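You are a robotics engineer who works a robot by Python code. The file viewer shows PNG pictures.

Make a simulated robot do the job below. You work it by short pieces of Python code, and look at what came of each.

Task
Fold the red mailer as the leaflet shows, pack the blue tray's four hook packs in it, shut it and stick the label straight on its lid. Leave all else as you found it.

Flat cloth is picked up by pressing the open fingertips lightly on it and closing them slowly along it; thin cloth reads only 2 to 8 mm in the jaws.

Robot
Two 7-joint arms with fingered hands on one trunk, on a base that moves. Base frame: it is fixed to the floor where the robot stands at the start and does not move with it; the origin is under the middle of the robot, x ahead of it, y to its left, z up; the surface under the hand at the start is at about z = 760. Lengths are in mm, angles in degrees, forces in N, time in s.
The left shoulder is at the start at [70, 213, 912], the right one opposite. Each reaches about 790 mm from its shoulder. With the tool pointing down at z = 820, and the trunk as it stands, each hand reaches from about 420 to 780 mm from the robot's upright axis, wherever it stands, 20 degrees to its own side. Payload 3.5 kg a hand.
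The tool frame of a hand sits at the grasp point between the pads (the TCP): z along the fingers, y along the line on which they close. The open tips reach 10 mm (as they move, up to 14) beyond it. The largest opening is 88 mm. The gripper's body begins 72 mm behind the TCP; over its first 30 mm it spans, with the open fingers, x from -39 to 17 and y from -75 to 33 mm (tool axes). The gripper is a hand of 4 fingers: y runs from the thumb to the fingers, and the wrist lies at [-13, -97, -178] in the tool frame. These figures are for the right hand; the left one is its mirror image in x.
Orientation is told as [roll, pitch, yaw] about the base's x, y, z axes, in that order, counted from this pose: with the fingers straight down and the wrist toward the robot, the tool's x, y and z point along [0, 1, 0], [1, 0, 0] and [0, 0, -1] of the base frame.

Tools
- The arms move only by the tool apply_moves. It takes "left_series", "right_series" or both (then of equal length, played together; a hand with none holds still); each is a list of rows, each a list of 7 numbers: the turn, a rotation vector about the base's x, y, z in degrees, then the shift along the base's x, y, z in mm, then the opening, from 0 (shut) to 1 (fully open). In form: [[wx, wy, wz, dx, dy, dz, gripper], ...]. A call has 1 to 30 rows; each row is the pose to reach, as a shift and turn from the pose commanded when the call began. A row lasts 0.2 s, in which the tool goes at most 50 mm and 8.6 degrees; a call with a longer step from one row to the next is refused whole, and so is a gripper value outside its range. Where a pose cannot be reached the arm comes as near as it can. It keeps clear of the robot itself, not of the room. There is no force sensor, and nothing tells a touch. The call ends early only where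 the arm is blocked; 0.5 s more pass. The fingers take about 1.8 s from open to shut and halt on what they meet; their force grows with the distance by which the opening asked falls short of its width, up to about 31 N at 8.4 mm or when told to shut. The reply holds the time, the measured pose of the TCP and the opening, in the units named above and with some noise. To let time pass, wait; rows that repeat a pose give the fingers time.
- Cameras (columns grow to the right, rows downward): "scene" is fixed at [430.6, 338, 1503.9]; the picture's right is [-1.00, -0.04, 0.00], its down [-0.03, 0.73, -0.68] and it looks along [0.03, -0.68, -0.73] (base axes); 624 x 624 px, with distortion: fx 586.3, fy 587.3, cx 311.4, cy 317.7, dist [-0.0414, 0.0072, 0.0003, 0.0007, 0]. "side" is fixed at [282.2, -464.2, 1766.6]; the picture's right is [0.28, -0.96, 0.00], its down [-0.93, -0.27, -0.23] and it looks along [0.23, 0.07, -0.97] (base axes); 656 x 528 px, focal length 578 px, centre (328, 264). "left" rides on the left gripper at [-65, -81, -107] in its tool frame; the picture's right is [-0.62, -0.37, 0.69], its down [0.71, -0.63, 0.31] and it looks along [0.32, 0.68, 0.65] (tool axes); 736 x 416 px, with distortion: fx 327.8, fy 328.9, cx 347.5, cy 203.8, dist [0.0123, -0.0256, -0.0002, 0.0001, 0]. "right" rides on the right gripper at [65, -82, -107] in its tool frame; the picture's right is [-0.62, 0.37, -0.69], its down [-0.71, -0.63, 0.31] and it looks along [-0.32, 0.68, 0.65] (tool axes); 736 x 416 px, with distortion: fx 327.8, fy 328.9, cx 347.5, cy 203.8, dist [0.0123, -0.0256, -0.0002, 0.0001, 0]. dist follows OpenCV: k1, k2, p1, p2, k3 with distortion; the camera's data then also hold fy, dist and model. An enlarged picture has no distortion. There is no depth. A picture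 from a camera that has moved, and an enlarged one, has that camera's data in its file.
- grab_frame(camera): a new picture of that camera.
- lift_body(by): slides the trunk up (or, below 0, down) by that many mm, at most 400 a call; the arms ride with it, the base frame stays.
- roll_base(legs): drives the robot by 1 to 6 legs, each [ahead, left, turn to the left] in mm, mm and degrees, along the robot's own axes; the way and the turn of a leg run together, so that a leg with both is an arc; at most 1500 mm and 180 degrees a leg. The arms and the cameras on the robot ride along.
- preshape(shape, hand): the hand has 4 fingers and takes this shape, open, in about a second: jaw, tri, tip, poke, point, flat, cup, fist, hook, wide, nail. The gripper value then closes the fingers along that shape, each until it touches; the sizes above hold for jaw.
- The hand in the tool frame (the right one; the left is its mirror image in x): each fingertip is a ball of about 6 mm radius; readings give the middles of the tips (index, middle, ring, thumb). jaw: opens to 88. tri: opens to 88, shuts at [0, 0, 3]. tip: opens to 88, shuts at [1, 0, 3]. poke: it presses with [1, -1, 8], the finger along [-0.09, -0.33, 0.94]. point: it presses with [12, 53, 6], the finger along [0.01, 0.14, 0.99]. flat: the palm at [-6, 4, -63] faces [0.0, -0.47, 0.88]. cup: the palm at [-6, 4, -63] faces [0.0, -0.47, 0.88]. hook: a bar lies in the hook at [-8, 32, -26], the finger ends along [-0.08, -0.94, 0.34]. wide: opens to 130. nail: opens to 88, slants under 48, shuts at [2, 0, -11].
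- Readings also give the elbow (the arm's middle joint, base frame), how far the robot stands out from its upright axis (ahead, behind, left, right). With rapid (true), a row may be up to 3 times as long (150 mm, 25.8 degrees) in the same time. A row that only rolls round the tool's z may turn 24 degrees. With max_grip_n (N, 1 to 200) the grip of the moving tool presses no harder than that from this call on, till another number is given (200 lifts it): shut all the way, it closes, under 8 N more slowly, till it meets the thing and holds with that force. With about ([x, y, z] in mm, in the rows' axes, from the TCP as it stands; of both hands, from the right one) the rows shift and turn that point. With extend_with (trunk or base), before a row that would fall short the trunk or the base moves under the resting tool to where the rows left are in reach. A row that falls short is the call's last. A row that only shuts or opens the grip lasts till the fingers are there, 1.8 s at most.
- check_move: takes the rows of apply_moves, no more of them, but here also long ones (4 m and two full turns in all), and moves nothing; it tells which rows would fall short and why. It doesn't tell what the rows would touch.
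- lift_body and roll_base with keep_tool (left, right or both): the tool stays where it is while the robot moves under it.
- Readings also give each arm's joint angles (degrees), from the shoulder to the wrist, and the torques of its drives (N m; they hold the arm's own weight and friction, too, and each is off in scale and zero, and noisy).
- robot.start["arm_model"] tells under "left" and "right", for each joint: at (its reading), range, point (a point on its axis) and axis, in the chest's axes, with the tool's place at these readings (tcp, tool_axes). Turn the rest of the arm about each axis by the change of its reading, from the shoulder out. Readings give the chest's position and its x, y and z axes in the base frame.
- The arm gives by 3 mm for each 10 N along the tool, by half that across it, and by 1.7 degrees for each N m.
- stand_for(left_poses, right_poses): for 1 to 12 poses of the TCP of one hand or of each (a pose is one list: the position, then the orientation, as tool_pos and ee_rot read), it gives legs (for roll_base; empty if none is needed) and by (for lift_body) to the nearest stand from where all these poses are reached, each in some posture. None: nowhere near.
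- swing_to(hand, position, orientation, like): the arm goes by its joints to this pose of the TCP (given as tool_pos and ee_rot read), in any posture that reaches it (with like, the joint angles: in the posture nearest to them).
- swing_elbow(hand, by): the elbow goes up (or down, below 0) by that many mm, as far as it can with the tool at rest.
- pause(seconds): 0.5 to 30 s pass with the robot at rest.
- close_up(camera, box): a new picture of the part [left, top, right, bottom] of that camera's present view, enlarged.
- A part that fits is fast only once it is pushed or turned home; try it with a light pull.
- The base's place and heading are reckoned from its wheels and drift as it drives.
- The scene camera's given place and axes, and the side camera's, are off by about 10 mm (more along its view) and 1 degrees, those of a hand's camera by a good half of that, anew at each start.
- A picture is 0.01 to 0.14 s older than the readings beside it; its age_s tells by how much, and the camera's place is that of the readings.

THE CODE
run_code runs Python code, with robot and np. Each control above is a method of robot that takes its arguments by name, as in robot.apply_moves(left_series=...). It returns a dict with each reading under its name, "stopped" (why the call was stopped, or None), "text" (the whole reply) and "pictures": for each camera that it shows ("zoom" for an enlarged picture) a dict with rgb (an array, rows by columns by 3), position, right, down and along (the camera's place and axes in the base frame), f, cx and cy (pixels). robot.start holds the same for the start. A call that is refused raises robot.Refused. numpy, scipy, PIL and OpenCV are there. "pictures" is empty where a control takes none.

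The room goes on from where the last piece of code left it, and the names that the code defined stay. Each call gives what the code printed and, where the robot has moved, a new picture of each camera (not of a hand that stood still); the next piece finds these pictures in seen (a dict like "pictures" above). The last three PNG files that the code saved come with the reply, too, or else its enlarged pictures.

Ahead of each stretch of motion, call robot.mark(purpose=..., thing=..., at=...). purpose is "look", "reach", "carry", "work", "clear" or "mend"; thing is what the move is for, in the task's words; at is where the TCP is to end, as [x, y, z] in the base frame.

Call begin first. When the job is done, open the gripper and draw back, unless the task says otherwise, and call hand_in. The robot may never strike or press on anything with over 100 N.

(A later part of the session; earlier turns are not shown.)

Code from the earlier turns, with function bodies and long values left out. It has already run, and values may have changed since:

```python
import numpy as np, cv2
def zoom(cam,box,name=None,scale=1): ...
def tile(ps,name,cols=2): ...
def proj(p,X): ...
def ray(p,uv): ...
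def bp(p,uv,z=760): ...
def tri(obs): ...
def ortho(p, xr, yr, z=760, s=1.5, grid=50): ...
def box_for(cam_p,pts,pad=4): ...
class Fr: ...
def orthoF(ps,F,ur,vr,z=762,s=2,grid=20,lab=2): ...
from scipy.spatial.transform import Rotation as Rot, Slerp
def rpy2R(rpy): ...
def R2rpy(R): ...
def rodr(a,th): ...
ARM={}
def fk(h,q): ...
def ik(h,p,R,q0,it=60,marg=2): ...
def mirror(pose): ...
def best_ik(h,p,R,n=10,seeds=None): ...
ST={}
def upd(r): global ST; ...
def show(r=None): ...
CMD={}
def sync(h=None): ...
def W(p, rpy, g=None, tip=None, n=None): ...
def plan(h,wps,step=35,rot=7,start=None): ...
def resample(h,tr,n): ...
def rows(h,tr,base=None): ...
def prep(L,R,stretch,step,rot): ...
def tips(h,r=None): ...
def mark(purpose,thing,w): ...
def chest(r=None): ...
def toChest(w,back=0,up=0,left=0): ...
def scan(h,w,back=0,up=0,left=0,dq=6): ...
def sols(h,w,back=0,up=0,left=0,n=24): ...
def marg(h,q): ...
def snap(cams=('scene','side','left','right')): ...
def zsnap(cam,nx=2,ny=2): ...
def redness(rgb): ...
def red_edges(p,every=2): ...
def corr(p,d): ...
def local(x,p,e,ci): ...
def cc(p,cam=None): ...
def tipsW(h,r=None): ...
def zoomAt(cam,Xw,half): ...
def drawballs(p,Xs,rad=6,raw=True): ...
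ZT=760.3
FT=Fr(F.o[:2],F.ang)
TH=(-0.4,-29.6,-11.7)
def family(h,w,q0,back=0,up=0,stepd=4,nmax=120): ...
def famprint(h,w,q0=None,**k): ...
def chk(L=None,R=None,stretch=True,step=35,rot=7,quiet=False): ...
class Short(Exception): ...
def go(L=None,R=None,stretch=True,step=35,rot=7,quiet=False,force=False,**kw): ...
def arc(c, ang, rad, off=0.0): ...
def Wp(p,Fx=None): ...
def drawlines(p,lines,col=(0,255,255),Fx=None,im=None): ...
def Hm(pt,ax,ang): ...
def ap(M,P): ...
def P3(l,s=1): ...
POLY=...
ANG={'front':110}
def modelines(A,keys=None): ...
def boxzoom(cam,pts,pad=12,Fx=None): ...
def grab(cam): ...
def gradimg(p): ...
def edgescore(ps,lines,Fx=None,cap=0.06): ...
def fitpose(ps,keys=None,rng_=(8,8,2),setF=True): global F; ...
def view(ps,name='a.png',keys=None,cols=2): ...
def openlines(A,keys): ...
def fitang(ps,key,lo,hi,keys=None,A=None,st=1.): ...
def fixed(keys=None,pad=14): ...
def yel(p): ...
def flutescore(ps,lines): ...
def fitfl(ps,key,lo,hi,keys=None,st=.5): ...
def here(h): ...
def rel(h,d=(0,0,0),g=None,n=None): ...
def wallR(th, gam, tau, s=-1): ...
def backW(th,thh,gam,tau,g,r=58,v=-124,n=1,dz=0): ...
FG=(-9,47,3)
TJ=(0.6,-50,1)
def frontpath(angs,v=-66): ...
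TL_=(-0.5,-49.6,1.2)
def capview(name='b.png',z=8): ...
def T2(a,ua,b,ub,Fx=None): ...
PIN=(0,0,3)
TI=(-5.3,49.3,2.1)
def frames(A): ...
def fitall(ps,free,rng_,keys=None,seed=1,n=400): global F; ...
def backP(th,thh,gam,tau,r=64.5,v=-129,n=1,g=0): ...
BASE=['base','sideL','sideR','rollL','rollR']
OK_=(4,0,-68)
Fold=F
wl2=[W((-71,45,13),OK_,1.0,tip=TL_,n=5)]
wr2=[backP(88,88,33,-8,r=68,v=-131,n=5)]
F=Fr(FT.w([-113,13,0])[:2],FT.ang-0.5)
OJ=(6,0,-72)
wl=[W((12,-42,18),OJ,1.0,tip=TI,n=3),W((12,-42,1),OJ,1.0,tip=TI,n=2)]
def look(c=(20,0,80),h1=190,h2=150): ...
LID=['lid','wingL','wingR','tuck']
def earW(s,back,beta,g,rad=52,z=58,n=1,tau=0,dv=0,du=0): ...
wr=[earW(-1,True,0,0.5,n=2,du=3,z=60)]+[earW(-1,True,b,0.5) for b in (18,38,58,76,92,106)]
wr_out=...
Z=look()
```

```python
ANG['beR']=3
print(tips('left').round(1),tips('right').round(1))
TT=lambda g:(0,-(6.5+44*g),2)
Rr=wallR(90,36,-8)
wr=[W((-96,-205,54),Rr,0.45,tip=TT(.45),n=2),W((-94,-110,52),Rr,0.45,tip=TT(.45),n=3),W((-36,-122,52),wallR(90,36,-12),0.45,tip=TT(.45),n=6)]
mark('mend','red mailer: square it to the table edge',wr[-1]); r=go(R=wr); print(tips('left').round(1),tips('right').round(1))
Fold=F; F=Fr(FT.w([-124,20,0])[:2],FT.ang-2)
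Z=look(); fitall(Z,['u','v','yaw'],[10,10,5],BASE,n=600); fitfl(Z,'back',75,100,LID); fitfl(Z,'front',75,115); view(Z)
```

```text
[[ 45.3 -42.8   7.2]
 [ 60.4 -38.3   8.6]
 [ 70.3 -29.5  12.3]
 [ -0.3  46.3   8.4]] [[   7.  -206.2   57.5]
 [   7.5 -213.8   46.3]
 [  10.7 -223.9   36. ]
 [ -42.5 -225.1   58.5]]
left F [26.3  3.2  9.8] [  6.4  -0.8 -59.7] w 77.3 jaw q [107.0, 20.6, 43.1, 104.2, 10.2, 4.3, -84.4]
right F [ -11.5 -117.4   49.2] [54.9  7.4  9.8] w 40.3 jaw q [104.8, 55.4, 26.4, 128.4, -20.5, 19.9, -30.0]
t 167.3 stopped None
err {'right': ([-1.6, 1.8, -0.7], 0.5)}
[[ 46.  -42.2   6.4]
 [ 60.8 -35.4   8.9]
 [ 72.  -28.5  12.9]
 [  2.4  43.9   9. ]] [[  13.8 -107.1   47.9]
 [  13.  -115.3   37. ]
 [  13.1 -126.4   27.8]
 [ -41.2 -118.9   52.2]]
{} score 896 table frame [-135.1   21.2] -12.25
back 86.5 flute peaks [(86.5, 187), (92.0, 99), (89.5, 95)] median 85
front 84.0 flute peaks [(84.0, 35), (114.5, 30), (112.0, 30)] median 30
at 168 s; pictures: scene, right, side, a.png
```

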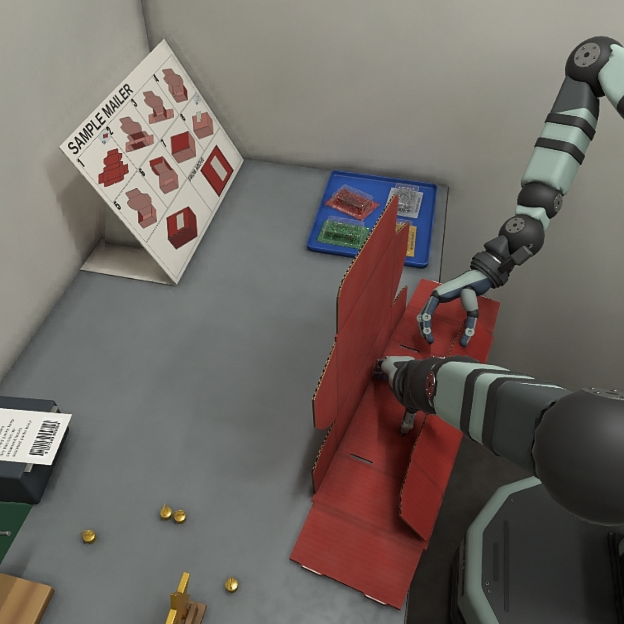

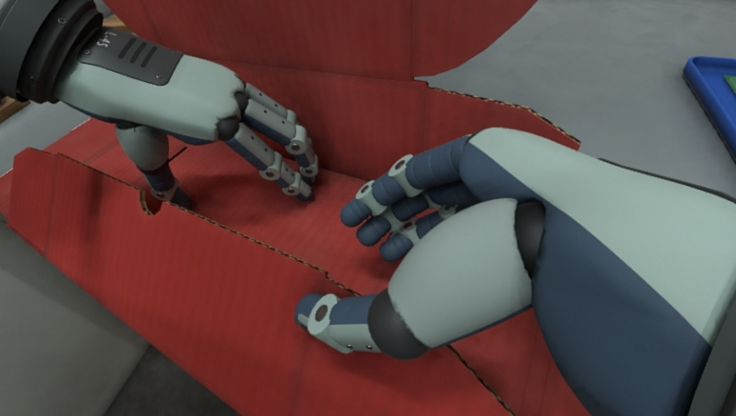

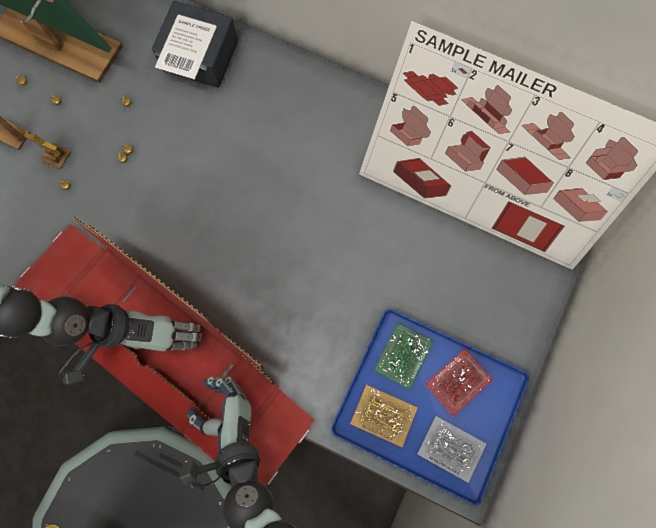

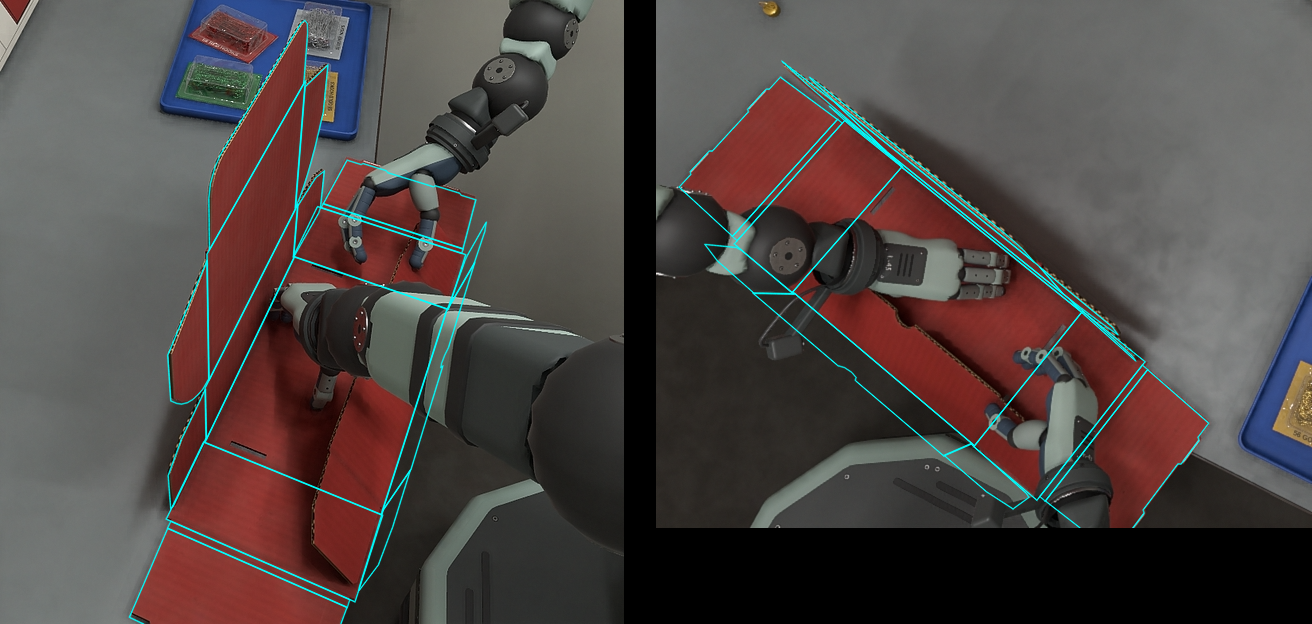

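```python
import inspect
Z=look()
A=[robot.grab_frame(camera=c)['pictures'][c] for c in ('left','right')]
view(Z,'a.png',keys=BASE)
tile([Z[0]['rgb'],Z[1]['rgb']],'b.png',2) if False else None
from PIL import Image
Image.fromarray(np.vstack([a['rgb'] for a in A])).save('c.png')
show()
print(tips('right').round(1),tips('left').round(1))
print(here('right'),here('left'))
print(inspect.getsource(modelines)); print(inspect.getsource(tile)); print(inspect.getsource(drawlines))
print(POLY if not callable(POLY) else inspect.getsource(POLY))
```

```text
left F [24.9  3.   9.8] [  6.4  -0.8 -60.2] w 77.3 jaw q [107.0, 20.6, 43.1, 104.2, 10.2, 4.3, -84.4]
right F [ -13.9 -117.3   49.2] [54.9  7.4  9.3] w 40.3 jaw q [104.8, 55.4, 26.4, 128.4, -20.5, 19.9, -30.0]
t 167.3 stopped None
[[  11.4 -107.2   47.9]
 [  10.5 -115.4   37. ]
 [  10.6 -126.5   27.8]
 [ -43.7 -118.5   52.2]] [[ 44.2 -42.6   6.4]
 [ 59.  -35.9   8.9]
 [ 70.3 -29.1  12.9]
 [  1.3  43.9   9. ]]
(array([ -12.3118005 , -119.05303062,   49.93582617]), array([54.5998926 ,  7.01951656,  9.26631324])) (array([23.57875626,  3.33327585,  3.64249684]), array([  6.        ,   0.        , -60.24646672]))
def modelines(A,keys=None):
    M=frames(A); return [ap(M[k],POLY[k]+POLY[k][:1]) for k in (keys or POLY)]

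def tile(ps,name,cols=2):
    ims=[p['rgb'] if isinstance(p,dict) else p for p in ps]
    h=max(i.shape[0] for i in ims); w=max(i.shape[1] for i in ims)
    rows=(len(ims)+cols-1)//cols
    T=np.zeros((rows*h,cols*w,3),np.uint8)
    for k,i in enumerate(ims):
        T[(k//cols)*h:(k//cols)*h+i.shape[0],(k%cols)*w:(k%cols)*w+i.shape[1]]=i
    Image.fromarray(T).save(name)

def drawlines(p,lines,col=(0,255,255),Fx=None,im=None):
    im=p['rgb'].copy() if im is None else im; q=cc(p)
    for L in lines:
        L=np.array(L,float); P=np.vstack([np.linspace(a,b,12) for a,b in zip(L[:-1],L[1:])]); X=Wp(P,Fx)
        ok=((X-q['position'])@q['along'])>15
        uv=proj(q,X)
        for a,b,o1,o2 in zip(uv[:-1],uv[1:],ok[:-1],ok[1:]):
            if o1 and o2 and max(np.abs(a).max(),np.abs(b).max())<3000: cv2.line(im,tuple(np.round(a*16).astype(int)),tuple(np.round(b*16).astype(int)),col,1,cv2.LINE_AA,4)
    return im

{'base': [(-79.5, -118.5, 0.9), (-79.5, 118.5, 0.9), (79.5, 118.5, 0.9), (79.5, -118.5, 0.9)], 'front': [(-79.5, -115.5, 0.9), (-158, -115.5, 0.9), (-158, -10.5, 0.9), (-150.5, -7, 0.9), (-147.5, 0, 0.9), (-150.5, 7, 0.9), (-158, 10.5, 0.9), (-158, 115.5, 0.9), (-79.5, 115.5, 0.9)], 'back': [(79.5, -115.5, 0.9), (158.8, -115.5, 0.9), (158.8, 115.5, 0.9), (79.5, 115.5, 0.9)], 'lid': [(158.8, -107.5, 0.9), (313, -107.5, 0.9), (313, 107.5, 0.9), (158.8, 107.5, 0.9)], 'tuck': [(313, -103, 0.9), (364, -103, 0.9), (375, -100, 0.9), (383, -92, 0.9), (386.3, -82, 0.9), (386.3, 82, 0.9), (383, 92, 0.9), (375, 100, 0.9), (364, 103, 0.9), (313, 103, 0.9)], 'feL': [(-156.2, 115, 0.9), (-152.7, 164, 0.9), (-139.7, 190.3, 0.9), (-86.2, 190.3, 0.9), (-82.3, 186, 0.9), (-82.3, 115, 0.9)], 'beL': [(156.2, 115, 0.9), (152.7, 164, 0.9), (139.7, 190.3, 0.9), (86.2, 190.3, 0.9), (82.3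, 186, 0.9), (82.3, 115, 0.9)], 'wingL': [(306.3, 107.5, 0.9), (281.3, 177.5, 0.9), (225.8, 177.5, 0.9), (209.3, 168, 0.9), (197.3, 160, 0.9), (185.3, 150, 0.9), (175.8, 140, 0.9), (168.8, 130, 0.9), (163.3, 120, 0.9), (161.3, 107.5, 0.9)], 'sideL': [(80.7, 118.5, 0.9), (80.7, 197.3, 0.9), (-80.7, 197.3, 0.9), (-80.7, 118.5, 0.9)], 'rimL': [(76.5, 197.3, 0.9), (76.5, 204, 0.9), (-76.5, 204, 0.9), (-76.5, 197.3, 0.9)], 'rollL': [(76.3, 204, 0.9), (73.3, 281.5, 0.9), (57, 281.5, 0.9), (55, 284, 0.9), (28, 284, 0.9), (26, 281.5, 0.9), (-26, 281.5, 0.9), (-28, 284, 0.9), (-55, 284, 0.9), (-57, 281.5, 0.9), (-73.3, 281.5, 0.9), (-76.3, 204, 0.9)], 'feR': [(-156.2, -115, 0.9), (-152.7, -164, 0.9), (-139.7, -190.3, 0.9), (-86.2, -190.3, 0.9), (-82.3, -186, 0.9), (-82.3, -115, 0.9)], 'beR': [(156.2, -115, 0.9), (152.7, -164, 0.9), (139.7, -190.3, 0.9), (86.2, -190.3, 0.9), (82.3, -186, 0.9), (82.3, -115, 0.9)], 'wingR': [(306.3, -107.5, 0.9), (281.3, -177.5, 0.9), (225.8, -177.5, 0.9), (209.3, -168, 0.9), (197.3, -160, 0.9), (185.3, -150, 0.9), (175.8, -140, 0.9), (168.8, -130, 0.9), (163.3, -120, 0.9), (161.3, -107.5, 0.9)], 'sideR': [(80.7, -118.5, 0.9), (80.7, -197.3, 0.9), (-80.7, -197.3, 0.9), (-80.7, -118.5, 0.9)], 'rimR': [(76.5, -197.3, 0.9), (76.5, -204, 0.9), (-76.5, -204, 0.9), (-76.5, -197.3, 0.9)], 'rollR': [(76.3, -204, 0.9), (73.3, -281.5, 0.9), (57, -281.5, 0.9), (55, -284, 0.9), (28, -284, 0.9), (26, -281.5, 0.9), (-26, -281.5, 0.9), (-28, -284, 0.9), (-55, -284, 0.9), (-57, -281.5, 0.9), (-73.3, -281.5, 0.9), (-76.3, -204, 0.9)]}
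at 172 s; pictures: a.png, c.png
```

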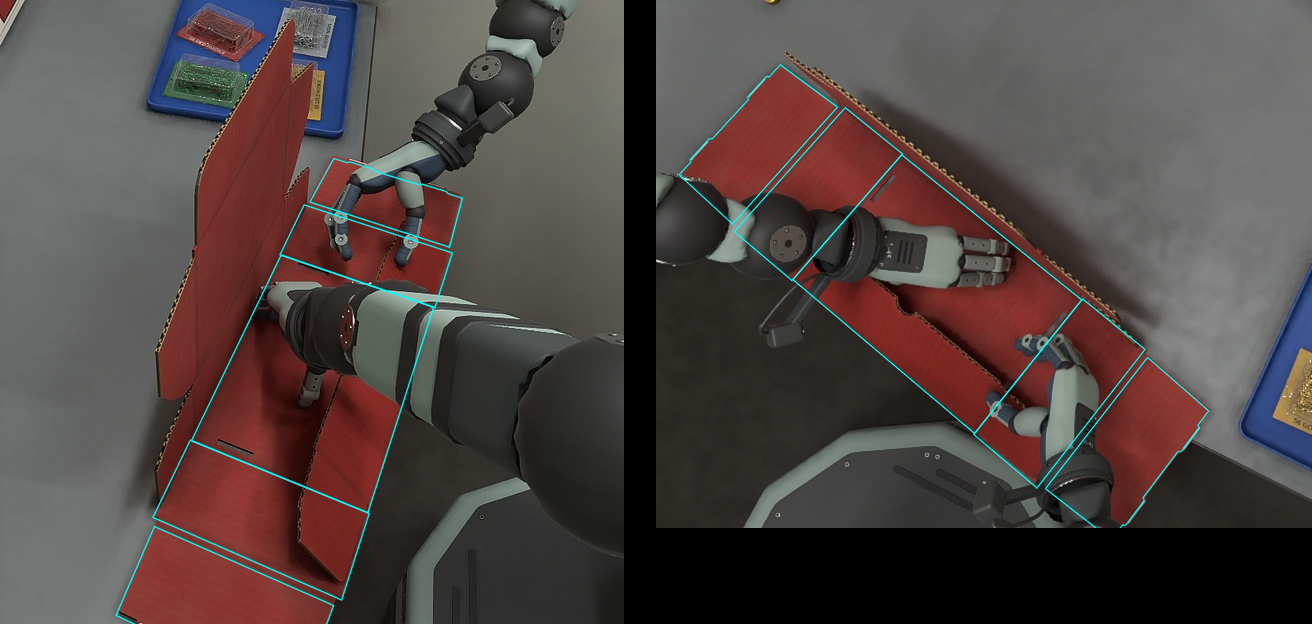

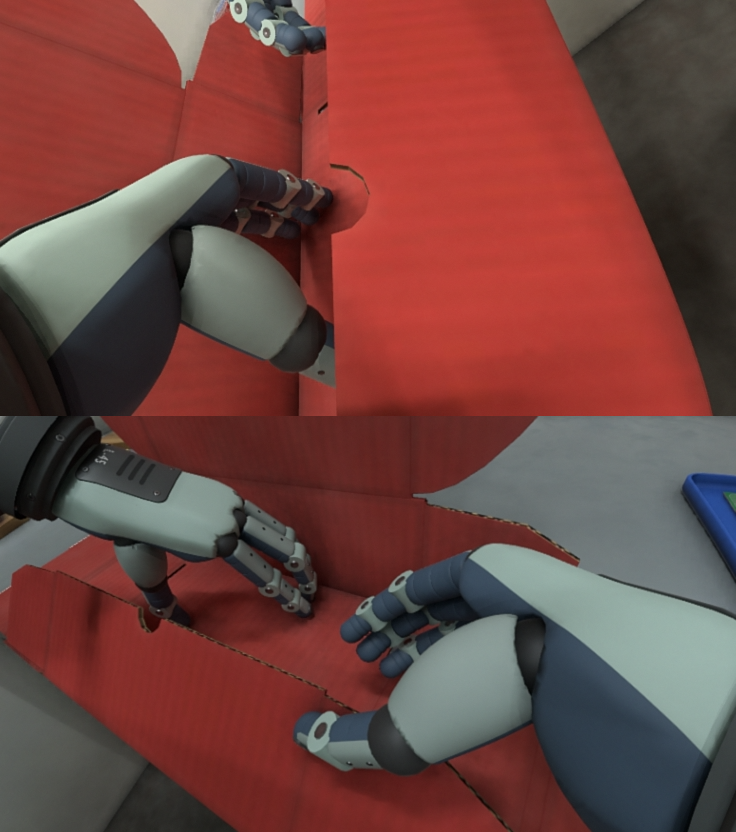

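```python
fitfl(Z,'front',110,145)
def earW(s,back,beta,g=.5,rad=57,z=19,n=1,gam=70,tau=0,dv=0,du=0):
    b=np.radians(beta); uh=83.5 if back else 81.5; k=1 if back else -1
    u=k*(uh-rad*np.sin(b)+7*np.cos(b)); v=s*(115+rad*np.cos(b)+7*np.sin(b)+dv)
    tip=(-5*s,6+44*g,3) if back else (0,-(6.5+44*g),2)
    return W((u+du,v,z),wallR(90,gam,tau,s),g,tip=tip,n=n)
def RING(g): return (-23,6+44*g,0)
def pullF(ang,v=-100,r=55,gam=55,tau=-12,g=.45,n=None):
    u,z=arc((-79.5,0.9,-1),ang,r,-6.8)
    return W((u,v,z),wallR(90,gam,tau),g,tip=RING(g),n=n)
for gam,tau in [(36,-12),(55,-12),(55,0),(70,0),(70,-12)]:
    print(gam,tau)
    chk(R=[pullF(115,gam=gam,tau=tau),pullF(71,gam=gam,tau=tau)])
print('ears')
chk(R=[pullF(100),earW(-1,False,-10,z=50,n=None),earW(-1,False,-5)]+[earW(-1,False,b) for b in range(10,121,15)])
for w in (pullF(71),earW(-1,False,-5),earW(-1,False,120),earW(-1,True,0),earW(-1,True,120)):
    famprint('right',w); print()
```

```text
front 137.0 flute peaks [(137.0, 42), (116.0, 29), (111.0, 29)] median 28
36 -12
5 rows: right hand would fall short: row 4, 5 (row 4: joint 4 at its end (1 is at the shoulder); short by 4.0 mm and 0.0 degrees; the last pose is in reach with the trunk moved by 50.0 mm; with extend_with the robot looks for a place from which the rows are in reach)
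55 -12
5 rows: right hand would fall short: row 4, 5 (row 4: joint 4 at its end (1 is at the shoulder); short by 15.0 mm and 0.0 degrees; the last pose is in reach with the trunk moved by 50.0 mm; with extend_with the robot looks for a place from which the rows are in reach)
55 0
6 rows: right hand would fall short: row 4, 5, 6 (row 4: joint 4 at its end (1 is at the shoulder); short by 13.0 mm and 4.0 degrees; the last pose is in reach with the trunk moved by 100.0 mm; with extend_with the robot looks for a place from which the rows are in reach)
70 0
8 rows: right hand would fall short: row 7, 8 (row 7: joint 4 at its end (1 is at the shoulder); short by 14.0 mm and 0.0 degrees; the last pose is in reach with the trunk moved by 50.0 mm; with extend_with the robot looks for a place from which the rows are in reach)
70 -12
7 rows: right hand would fall short: row 7 (row 7: joint 4 at its end (1 is at the shoulder); short by 17.0 mm and 0.0 degrees; the last pose is in reach with the trunk moved by 50.0 mm; with extend_with the robot looks for a place from which the rows are in reach)
ears
15 rows: right hand would fall short: row 3, 4, 5, 6, 7 (row 3: joint 4 at its end (1 is at the shoulder); short by 10.0 mm and 2.0 degrees; another posture of the arm reaches the last pose; with extend_with the robot looks for a place from which the rows are in reach)


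   15 [117.  10.  33. 129.  33.  47.  30.] elbow [ 340. -248.  113.] j5 [ 327. -126.  -73.]
   14 [121.   4.  27. 129.  26.  46.  33.] elbow [ 335. -217.  130.] j5 [ 326. -123.  -73.]
   4 [128. -18.  12. 129.   7.  44.  44.] elbow [ 305. -113.  149.] j5 [ 321. -114.  -74.]
   2 [ 65.  37. 102. 126.  82.  58.   6.] elbow [ 299. -366. -102.] j5 [ 342. -148.  -80.]
   7 [ 71.  37.  93. 127.  77.  56.   8.] elbow [ 308. -367.  -79.] j5 [ 341. -146.  -78.]
   16 [ 84.  35.  77. 127.  67.  54.  13.] elbow [ 323. -359.  -30.] j5 [ 337. -141.  -76.]
   15 [103.  27.  53. 128.  51.  50.  20.] elbow [ 339. -323.   45.] j5 [ 332. -134.  -74.]

   20 [121.  31.  19. 123.   9.  37.  -6.] elbow [ 303. -356.  109.] j5 [ 358. -250.  -79.]
   20 [125.   2.  -5. 123. -17.  38.  10.] elbow [ 326. -226.  145.] j5 [ 361. -239.  -76.]
   18 [124.  -5. -10. 123. -23.  38.  13.] elbow [ 328. -191.  141.] j5 [ 362. -236.  -75.]
   3 [120. -19. -22. 122. -35.  41.  21.] elbow [ 325. -126.  120.] j5 [ 364. -230.  -74.]
   7 [ 36.  51. 139. 120.  65.  49. -40.] elbow [ 203. -428. -150.] j5 [ 358. -276.  -98.]
   22 [ 54.  58. 113. 121.  54.  45. -33.] elbow [ 221. -447.  -94.] j5 [ 358. -271.  -93.]
   21 [102.  52.  51. 123.  30.  40. -19.] elbow [ 266. -431.   26.] j5 [ 357. -259.  -84.]
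   20 [117.  39.  27. 123.  16.  38. -10.] elbow [ 292. -385.   87.] j5 [ 358. -253.  -81.]

   15 [117.  11.  32. 129.  31.  47.  28.] elbow [ 339. -255.  113.] j5 [ 329. -133.  -74.]
   14 [123.  -2.  21. 129.  18.  45.  35.] elbow [ 328. -189.  141.] j5 [ 326. -127.  -74.]
   5 [127. -17.  10. 129.   5.  45.  42.] elbow [ 307. -119.  149.] j5 [ 324. -122.  -74.]
   4 [ 64.  38. 102. 126.  79.  58.   3.] elbow [ 294. -373. -102.] j5 [ 343. -156.  -81.]
   9 [ 71.  39.  93. 127.  75.  56.   5.] elbow [ 303. -374.  -79.] j5 [ 342. -154.  -80.]
   16 [ 91.  35.  69. 128.  60.  52.  12.] elbow [ 325. -359.   -7.] j5 [ 337. -147.  -77.]
   15 [103.  28.  53. 128.  50.  50.  18.] elbow [ 336. -332.   43.] j5 [ 334. -142.  -75.]
at 175 s; pictures: scene, side
```

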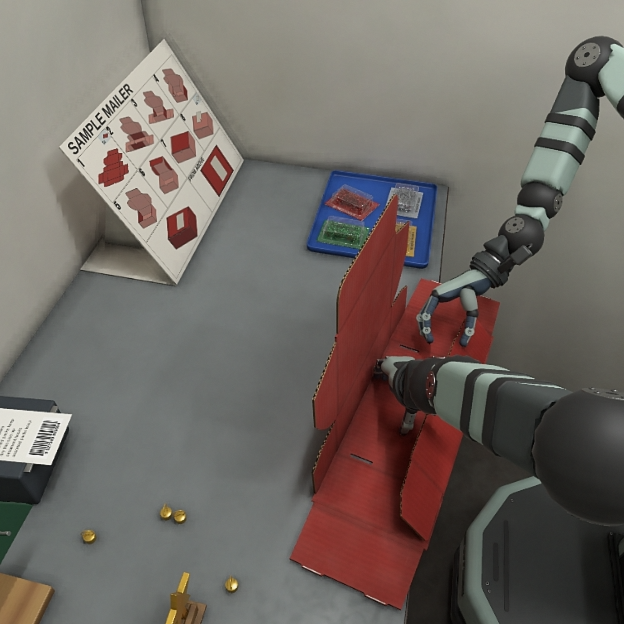

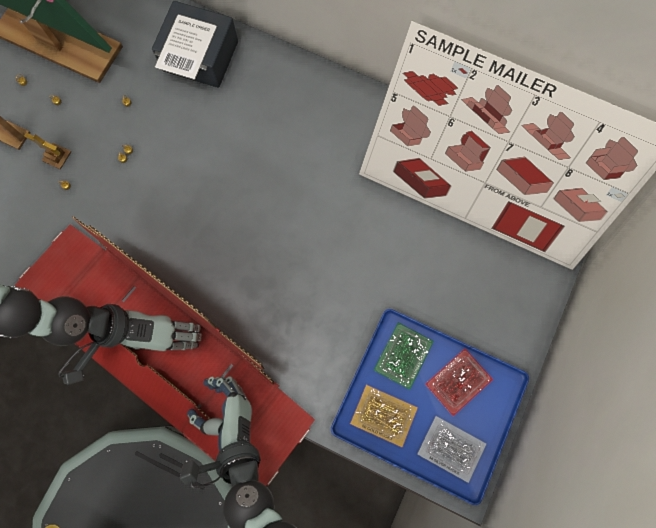

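```python
def best(h,w,**k):
    S=sols(h,w,**k)
    return (int(max(marg(h,q) for q in S)) if S else None)
print(ARM['right']['rng'])
def LH(): return dict(p=CMD['left'][0],R=CMD['left'][1])
tests={'pull':('right',pullF(71,gam=55,tau=0)),'fe0':('right',earW(-1,False,-8)),'fe120':('right',earW(-1,False,120)),'be0':('right',earW(-1,True,0)),
 'hold':('left',LH()),'Lfe0':('left',earW(1,False,-8)),'Lbe0':('left',earW(1,True,0)),
 'Lside':('left',W((-70,170,-10),(0,-20,0),tip=TH)),'Rside':('right',W((-60,-170,-10),(0,-20,0),tip=TH))}
for up in (0,60,100,140):
    print(up,{k:best(h,w,up=up) for k,(h,w) in tests.items()})
print(TH,TJ,TI,TL_,PIN,FG)
print(ST['text'])
```

```text
[[ -66.  170.]
 [ -23.  147.]
 [-147.  147.]
 [   2.  144.]
 [ -84.   84.]
 [-115.  115.]
 [-172.  172.]]
0 {'pull': None, 'fe0': None, 'fe120': 15, 'be0': 20, 'hold': 43, 'Lfe0': 19, 'Lbe0': 47, 'Lside': 18, 'Rside': 9}
60 {'pull': None, 'fe0': 6, 'fe120': 22, 'be0': 28, 'hold': 49, 'Lfe0': 26, 'Lbe0': 54, 'Lside': 28, 'Rside': None}
100 {'pull': 2, 'fe0': 14, 'fe120': 28, 'be0': 34, 'hold': 49, 'Lfe0': 33, 'Lbe0': 59, 'Lside': 36, 'Rside': None}
140 {'pull': 2, 'fe0': 22, 'fe120': 31, 'be0': 41, 'hold': 48, 'Lfe0': 40, 'Lbe0': 66, 'Lside': 44, 'Rside': 2}
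(-0.4, -29.6, -11.7) (0.6, -50, 1) (-5.3, 49.3, 2.1) (-0.5, -49.6, 1.2) (0, 0, 3) (-9, 47, 3)
t: 167.3
left_tool_pos: [308.9, -167.3, 770.1]
left_ee_rot: [6.4, -0.8, -81.5]
left_width: 77.3
left_shape: jaw
left_fingertips: [[-6.3, 49.1, 3.4], [10.1, 50.7, 2.8], [23.6, 50.5, 0.2], [-0.1, -47.2, 0.1]]
left_joint angles: [107.0, 20.6, 43.1, 104.2, 10.2, 4.3, -84.4]
left_joint torques: [9.36, -1.13, -0.11, 0.62, 1.21, -0.41, 0.01]
left_elbow: [228.8, 134.8, 1152.2]
right_tool_pos: [229.1, -265.3, 809.5]
right_ee_rot: [54.9, 7.4, -12.0]
right_width: 40.3
right_shape: jaw
right_fingertips: [[5.1, 26.6, 3.6], [-8.5, 25.8, 3.4], [-22.5, 25.3, -0.2], [1.4, -29.7, 3.4]]
right_joint angles: [104.8, 55.4, 26.4, 128.4, -20.5, 19.9, -30.0]
right_joint torques: [11.18, -1.27, 3.43, -0.67, -1.63, 0.7, -0.16]
right_elbow: [13.3, -586.9, 1107.8]
right joints allow a turn about the tool's z of: [240.0, -210.0]
trunk travel left (down, up): [-653.0, 187.0]
robot x, y, heading: [-164.0, -104.6, -9.3]
stands out: [520.0, 265.0, 368.0, 526.0]
chest position: [-162.2, -104.8, 1089.4]
chest axes: [[0.9871, -0.1599, -0.001], [0.1599, 0.9871, 0.0006], [0.0009, -0.0007, 1.0]]
at 175 s; pictures: none, as the robot has not moved
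```

```python
F0=F
def at(u,v,yaw): return Fr(FT.w([u,v,0])[:2],FT.ang+yaw)
for pose in [(-126,21,0),(-115,21,0),(-105,21,0)]:
    F=at(*pose)
    tests={'pull36':('right',pullF(71,gam=36,tau=0)),'pull':('right',pullF(71,gam=55,tau=0)),'pull70':('right',pullF(71,gam=70,tau=10)),'fe0':('right',earW(-1,False,-8)),'fe120':('right',earW(-1,False,120)),'be0':('right',earW(-1,True,0)),
     'Lfe0':('left',earW(1,False,-8)),'Lside':('left',W((-70,170,-10),(0,-20,0),tip=TH)),'Rside':('right',W((-70,-170,-10),(0,-20,0),tip=TH))}
    for up in (0,60,110):
        print(pose,up,{k:best(h,w,up=up) for k,(h,w) in tests.items()})
F=F0
for gam,tau in [(55,-20),(70,-12),(60,-15)]:
    w=W((-90,-100,6),wallR(90,gam,tau),.45,tip=TT(.45))
    print(gam,tau,best('right',w),best('right',w,up=60), (F.l(w['p']+w['R']@np.array(RING(.45)))-[0,0,ZT]).round(1))
```

```text
(-126, 21, 0) 0 {'pull36': None, 'pull': None, 'pull70': None, 'fe0': 7, 'fe120': 21, 'be0': 34, 'Lfe0': 8, 'Lside': 12, 'Rside': 13}
(-126, 21, 0) 60 {'pull36': 11, 'pull': 5, 'pull70': 3, 'fe0': 16, 'fe120': 28, 'be0': 41, 'Lfe0': 17, 'Lside': 23, 'Rside': 23}
(-126, 21, 0) 110 {'pull36': 21, 'pull': 14, 'pull70': 11, 'fe0': 24, 'fe120': 36, 'be0': 49, 'Lfe0': 25, 'Lside': 26, 'Rside': 31}
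(-115, 21, 0) 0 {'pull36': 2, 'pull': None, 'pull70': None, 'fe0': 9, 'fe120': 24, 'be0': 37, 'Lfe0': 10, 'Lside': 14, 'Rside': 15}
(-115, 21, 0) 60 {'pull36': 13, 'pull': 7, 'pull70': 5, 'fe0': 18, 'fe120': 31, 'be0': 44, 'Lfe0': 18, 'Lside': 23, 'Rside': 26}
(-115, 21, 0) 110 {'pull36': 23, 'pull': 16, 'pull70': 14, 'fe0': 26, 'fe120': 38, 'be0': 50, 'Lfe0': 27, 'Lside': 32, 'Rside': 30}
(-105, 21, 0) 0 {'pull36': 5, 'pull': None, 'pull70': None, 'fe0': 11, 'fe120': 26, 'be0': 39, 'Lfe0': 12, 'Lside': 15, 'Rside': 15}
(-105, 21, 0) 60 {'pull36': 14, 'pull': 8, 'pull70': 7, 'fe0': 19, 'fe120': 33, 'be0': 46, 'Lfe0': 20, 'Lside': 26, 'Rside': 26}
(-105, 21, 0) 110 {'pull36': 24, 'pull': 17, 'pull70': 15, 'fe0': 28, 'fe120': 40, 'be0': 49, 'Lfe0': 28, 'Lside': 36, 'Rside': 28}
55 -20 14 23 [ -40.4 -109.7  -20.2]
70 -12 9 17 [ -38.6 -118.6  -10.2]
60 -15 10 19 [ -39.2 -114.1  -15.5]
at 175 s; pictures: none, as the robot has not moved
```

```python
wR=W((-88,-123,25),wallR(90,70,0),.5,tip=TT(.5))
# left: rock about the thumb tip so that the fingers lift
pL,RL,gL=CMD['left']
th=pL+RL@np.array(TL_); print('thumb cmd',F.l(th)-[0,0,ZT])
R2=RL@Rot.from_euler('x',-5,degrees=True).as_matrix()
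if (R2@np.array(TI))[2]<(RL@np.array(TI))[2]: R2=RL@Rot.from_euler('x',5,degrees=True).as_matrix()
wL=dict(p=th+[0,0,1.0]-R2@np.array(TL_),R=R2,g=None,n=None,tip=np.array(TL_))
print('index cmd',F.l(wL['p']+R2@np.array(TI))-[0,0,ZT])
mark('mend','red mailer front wall',wR)
if chk(R=[wR]):
    go(L=[wL],R=[wR])
    r=upd(robot.lift_body(by=100,keep_tool='both')); show()
    print(tips('right').round(1),tips('left').round(1))
    Z=look(); fitall(Z,['u','v','yaw'],[5,5,2],BASE,n=150); fitfl(Z,'front',90,125); view(Z,keys=BASE+['front','feL','feR'])
```

```text
thumb cmd [-1.35904604 46.20989269  2.39680633]
index cmd [ 42.72898057 -42.1629916   10.57588933]
6 rows: every row is in reach
left F [20.9  3.  14. ] [  6.2  -4.7 -60.8] w 77.1 jaw q [106.3, 23.7, 42.7, 105.8, 6.3, 4.8, -87.5]
right F [ -59.7 -120.9   26. ] [20.4  0.   0.2] w 43.2 jaw q [118.5, 0.3, 31.6, 142.9, 45.4, 57.8, 55.4]
t 177.1 stopped None
err {'left': ([-2.1, -0.4, 5.1], 0.3), 'right': ([-0.2, 2.7, -0.9], 0.4)}
left F [23.4  4.3 12.8] [  6.1  -4.5 -60.8] w 77.8 jaw q [90.6, 19.6, 40.4, 93.3, -1.1, 6.1, -95.4]
right F [ -59.2 -121.4   23.8] [20.1  0.1 -0. ] w 43.2 jaw q [99.9, -2.1, 20.3, 127.7, 26.8, 66.9, 38.3]
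t 179.4 stopped None
[[ -30.4 -115.8   21. ]
 [ -31.  -129.1   18.1]
 [ -31.5 -142.8   16.1]
 [ -87.3 -121.4   20.1]] [[ 43.7 -40.6  14.2]
 [ 55.8 -34.7  14.8]
 [ 68.4 -28.1  19.1]
 [  0.9  44.2   8. ]]
{} score 920 table frame [-135.2   21. ] -11.74
front 107.5 flute peaks [(107.5, 58), (96.5, 31), (116.0, 31)] median 31
at 181 s; pictures: scene, right, left, side, a.png
```

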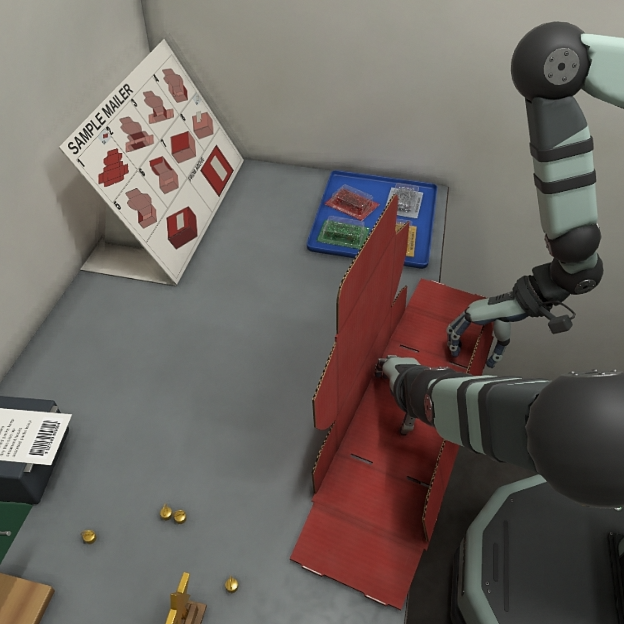

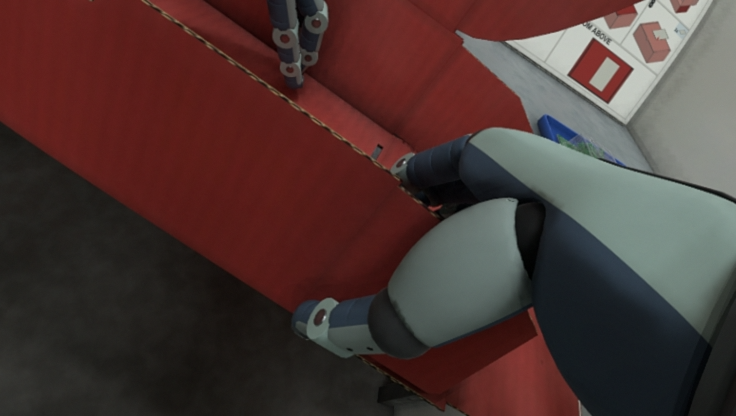

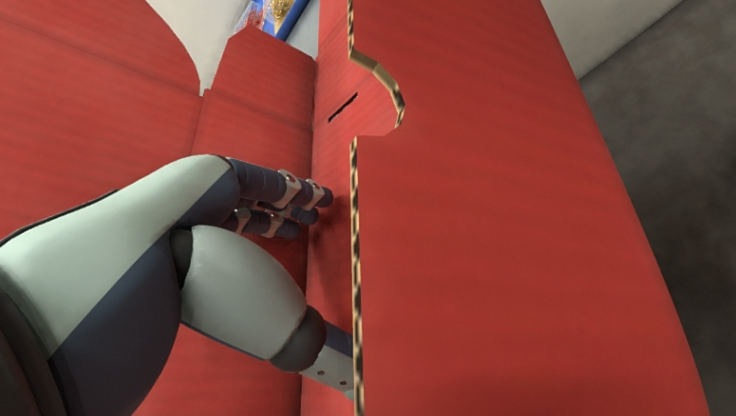

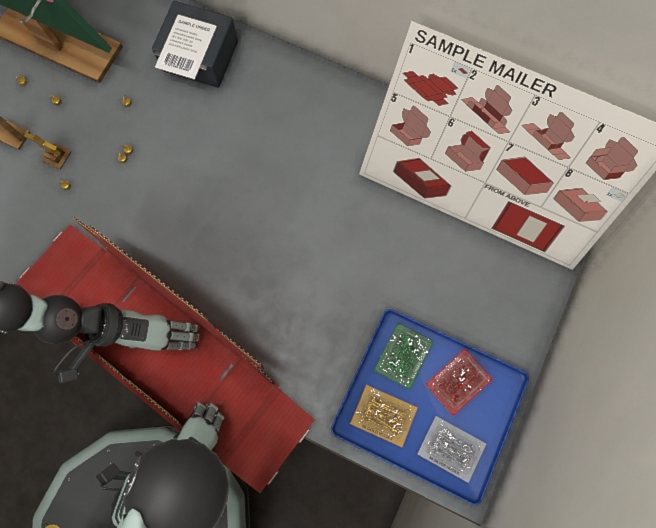

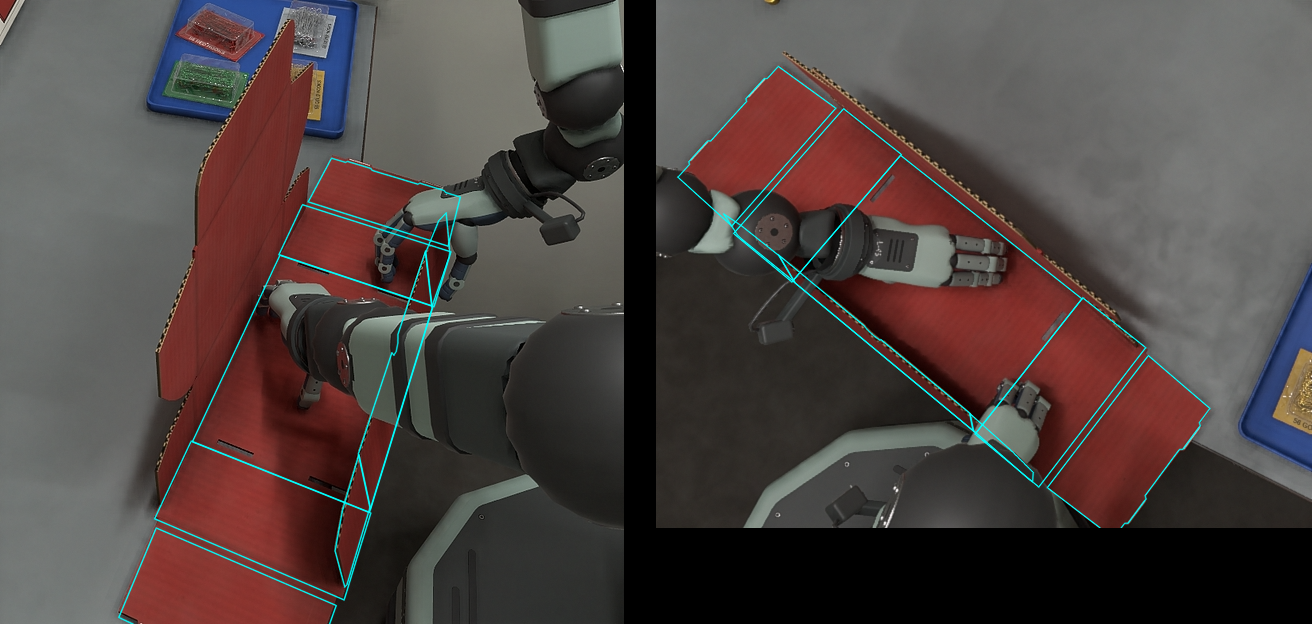

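```python
F0=F
piv=F0.w([1,44,0])
def about(Fx,piv,a):
    Rz=Rot.from_euler('z',a,degrees=True).as_matrix(); o=piv+Rz@(Fx.o-piv); return Fr(o[:2],Fx.ang+a)
ws=[]
for a in (0,3,6,9,12):
    F=about(F0,piv,a); ws.append(W((-79.5,-122,24),wallR(90,70,0),.5,tip=TT(.5),n=2))
mark('mend','red mailer',ws[-1])
try:
    go(R=ws)
except Short as e:
    F=F0; raise
Z=look(); fitall(Z,['u','v','yaw'],[10,10,8],BASE,n=300); fitfl(Z,'front',95,130); view(Z,keys=BASE+['front','feL','feR'])
print(tips('right').round(1),tips('left').round(1))
```

```text
left F [15.   1.  12.4] [  6.3  -4.5 -73.3] w 77.4 jaw q [90.0, 19.5, 40.3, 92.7, -1.6, 6.2, -95.8]
right F [ -54.1 -118.8   24.9] [20.1 -0.2  0.2] w 43.7 jaw q [103.3, -10.3, -7.8, 119.9, -32.8, 54.1, -2.3]
t 183.5 stopped None
err {'right': ([-3.1, 3.9, -1.0], 0.3)}
{} score 931 table frame [-120.4   21. ] -2.38
front 109.5 flute peaks [(109.5, 58), (123.5, 28)] median 28
[[ -25.7 -115.4   22.3]
 [ -25.6 -128.8   19.4]
 [ -25.4 -142.4   17.4]
 [ -82.7 -123.2   23.6]] [[ 21.7 -47.3  13.8]
 [ 34.6 -43.5  14.4]
 [ 48.2 -39.2  18.7]
 [ -5.7  43.3   9.2]]
at 185 s; pictures: scene, right, side, a.png
```

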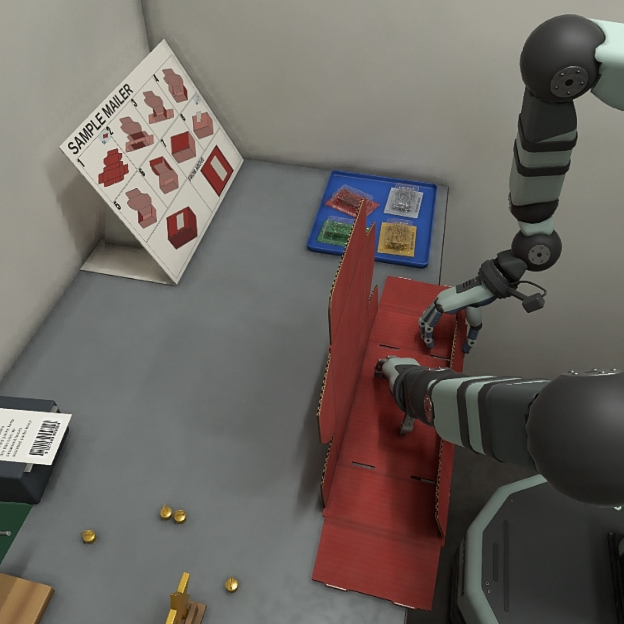

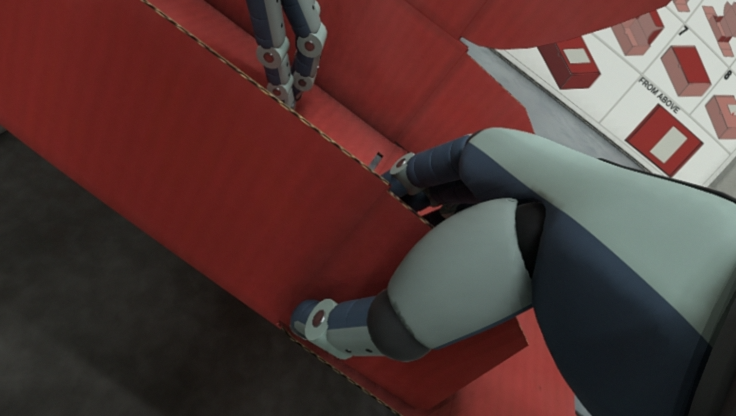

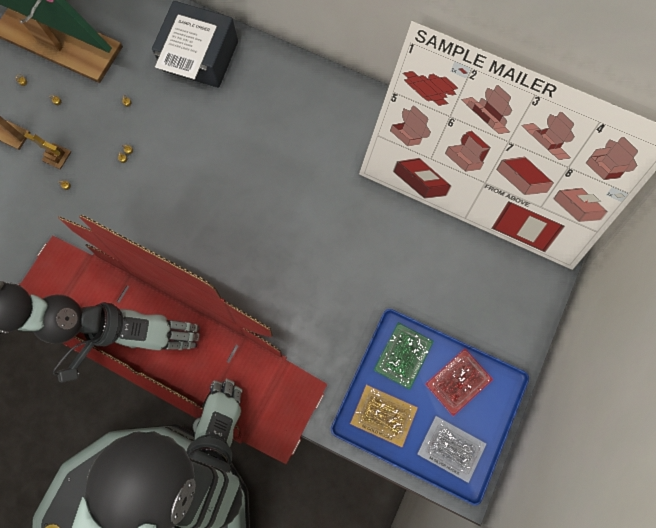

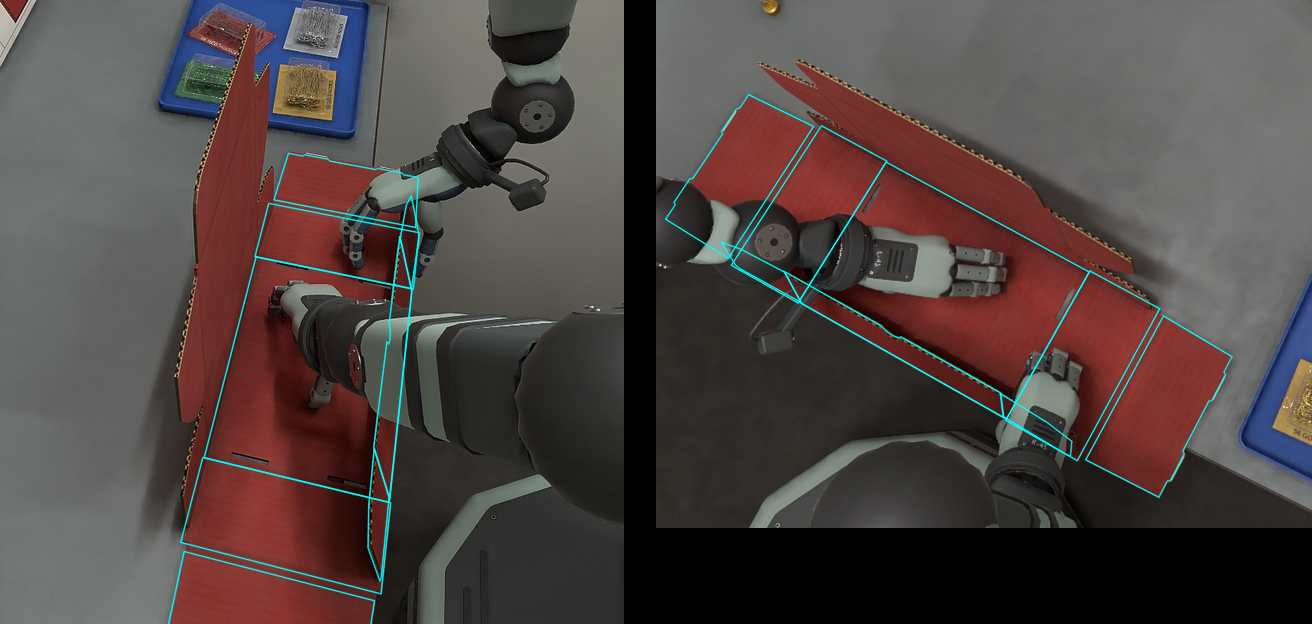

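```python
wL=dict(p=pL+[0,0,-.5],R=RL,g=None,n=2,tip=np.array(TL_))
ws=[pullF(122,gam=70,tau=0,g=.5,v=-108,r=56,n=2),pullF(105,gam=70,tau=0,g=.5,n=2)]+[pullF(a,gam=70,tau=0,g=.5,n=2) for a in (88,71)]
mark('mend','red mailer front wall',ws[-1])
go(L=[wL],R=ws,stretch=False)
Z=look(); fitall(Z,['u','v','yaw'],[5,5,3],BASE,n=150); fitfl(Z,'front',55,100); view(Z,keys=BASE+['front','feL','feR'])
print(tips('right').round(1),tips('left').round(1))
```

```text
left F [10.4 -1.9 10.4] [  6.2  -0.8 -70. ] w 77.4 jaw q [91.3, 16.7, 40.7, 91.8, 3.2, 6.5, -92.2]
right F [-117.6  -75.8   61.3] [20.2  0.   0.2] w 44.1 jaw q [108.3, -9.3, 20.8, 134.5, 19.6, 66.0, 32.9]
t 187.4 stopped None
err {'left': ([1.2, -0.7, 7.3], 0.8), 'right': ([1.3, 2.6, -1.7], 0.3)}
{} score 959 table frame [-120.4   20.8] -2.38
front 75.0 flute peaks [(75.0, 49), (56.5, 32), (86.0, 29)] median 29
[[ -88.9  -70.    58.6]
 [ -88.7  -84.4   54.4]
 [ -88.7  -96.5   53.4]
 [-145.3  -75.2   60.3]] [[ 23.2 -49.3   8.6]
 [ 36.1 -45.4   9.2]
 [ 49.7 -41.1  13.5]
 [ -6.4  42.    9. ]]
at 189 s; pictures: scene, right, left, side, a.png
```

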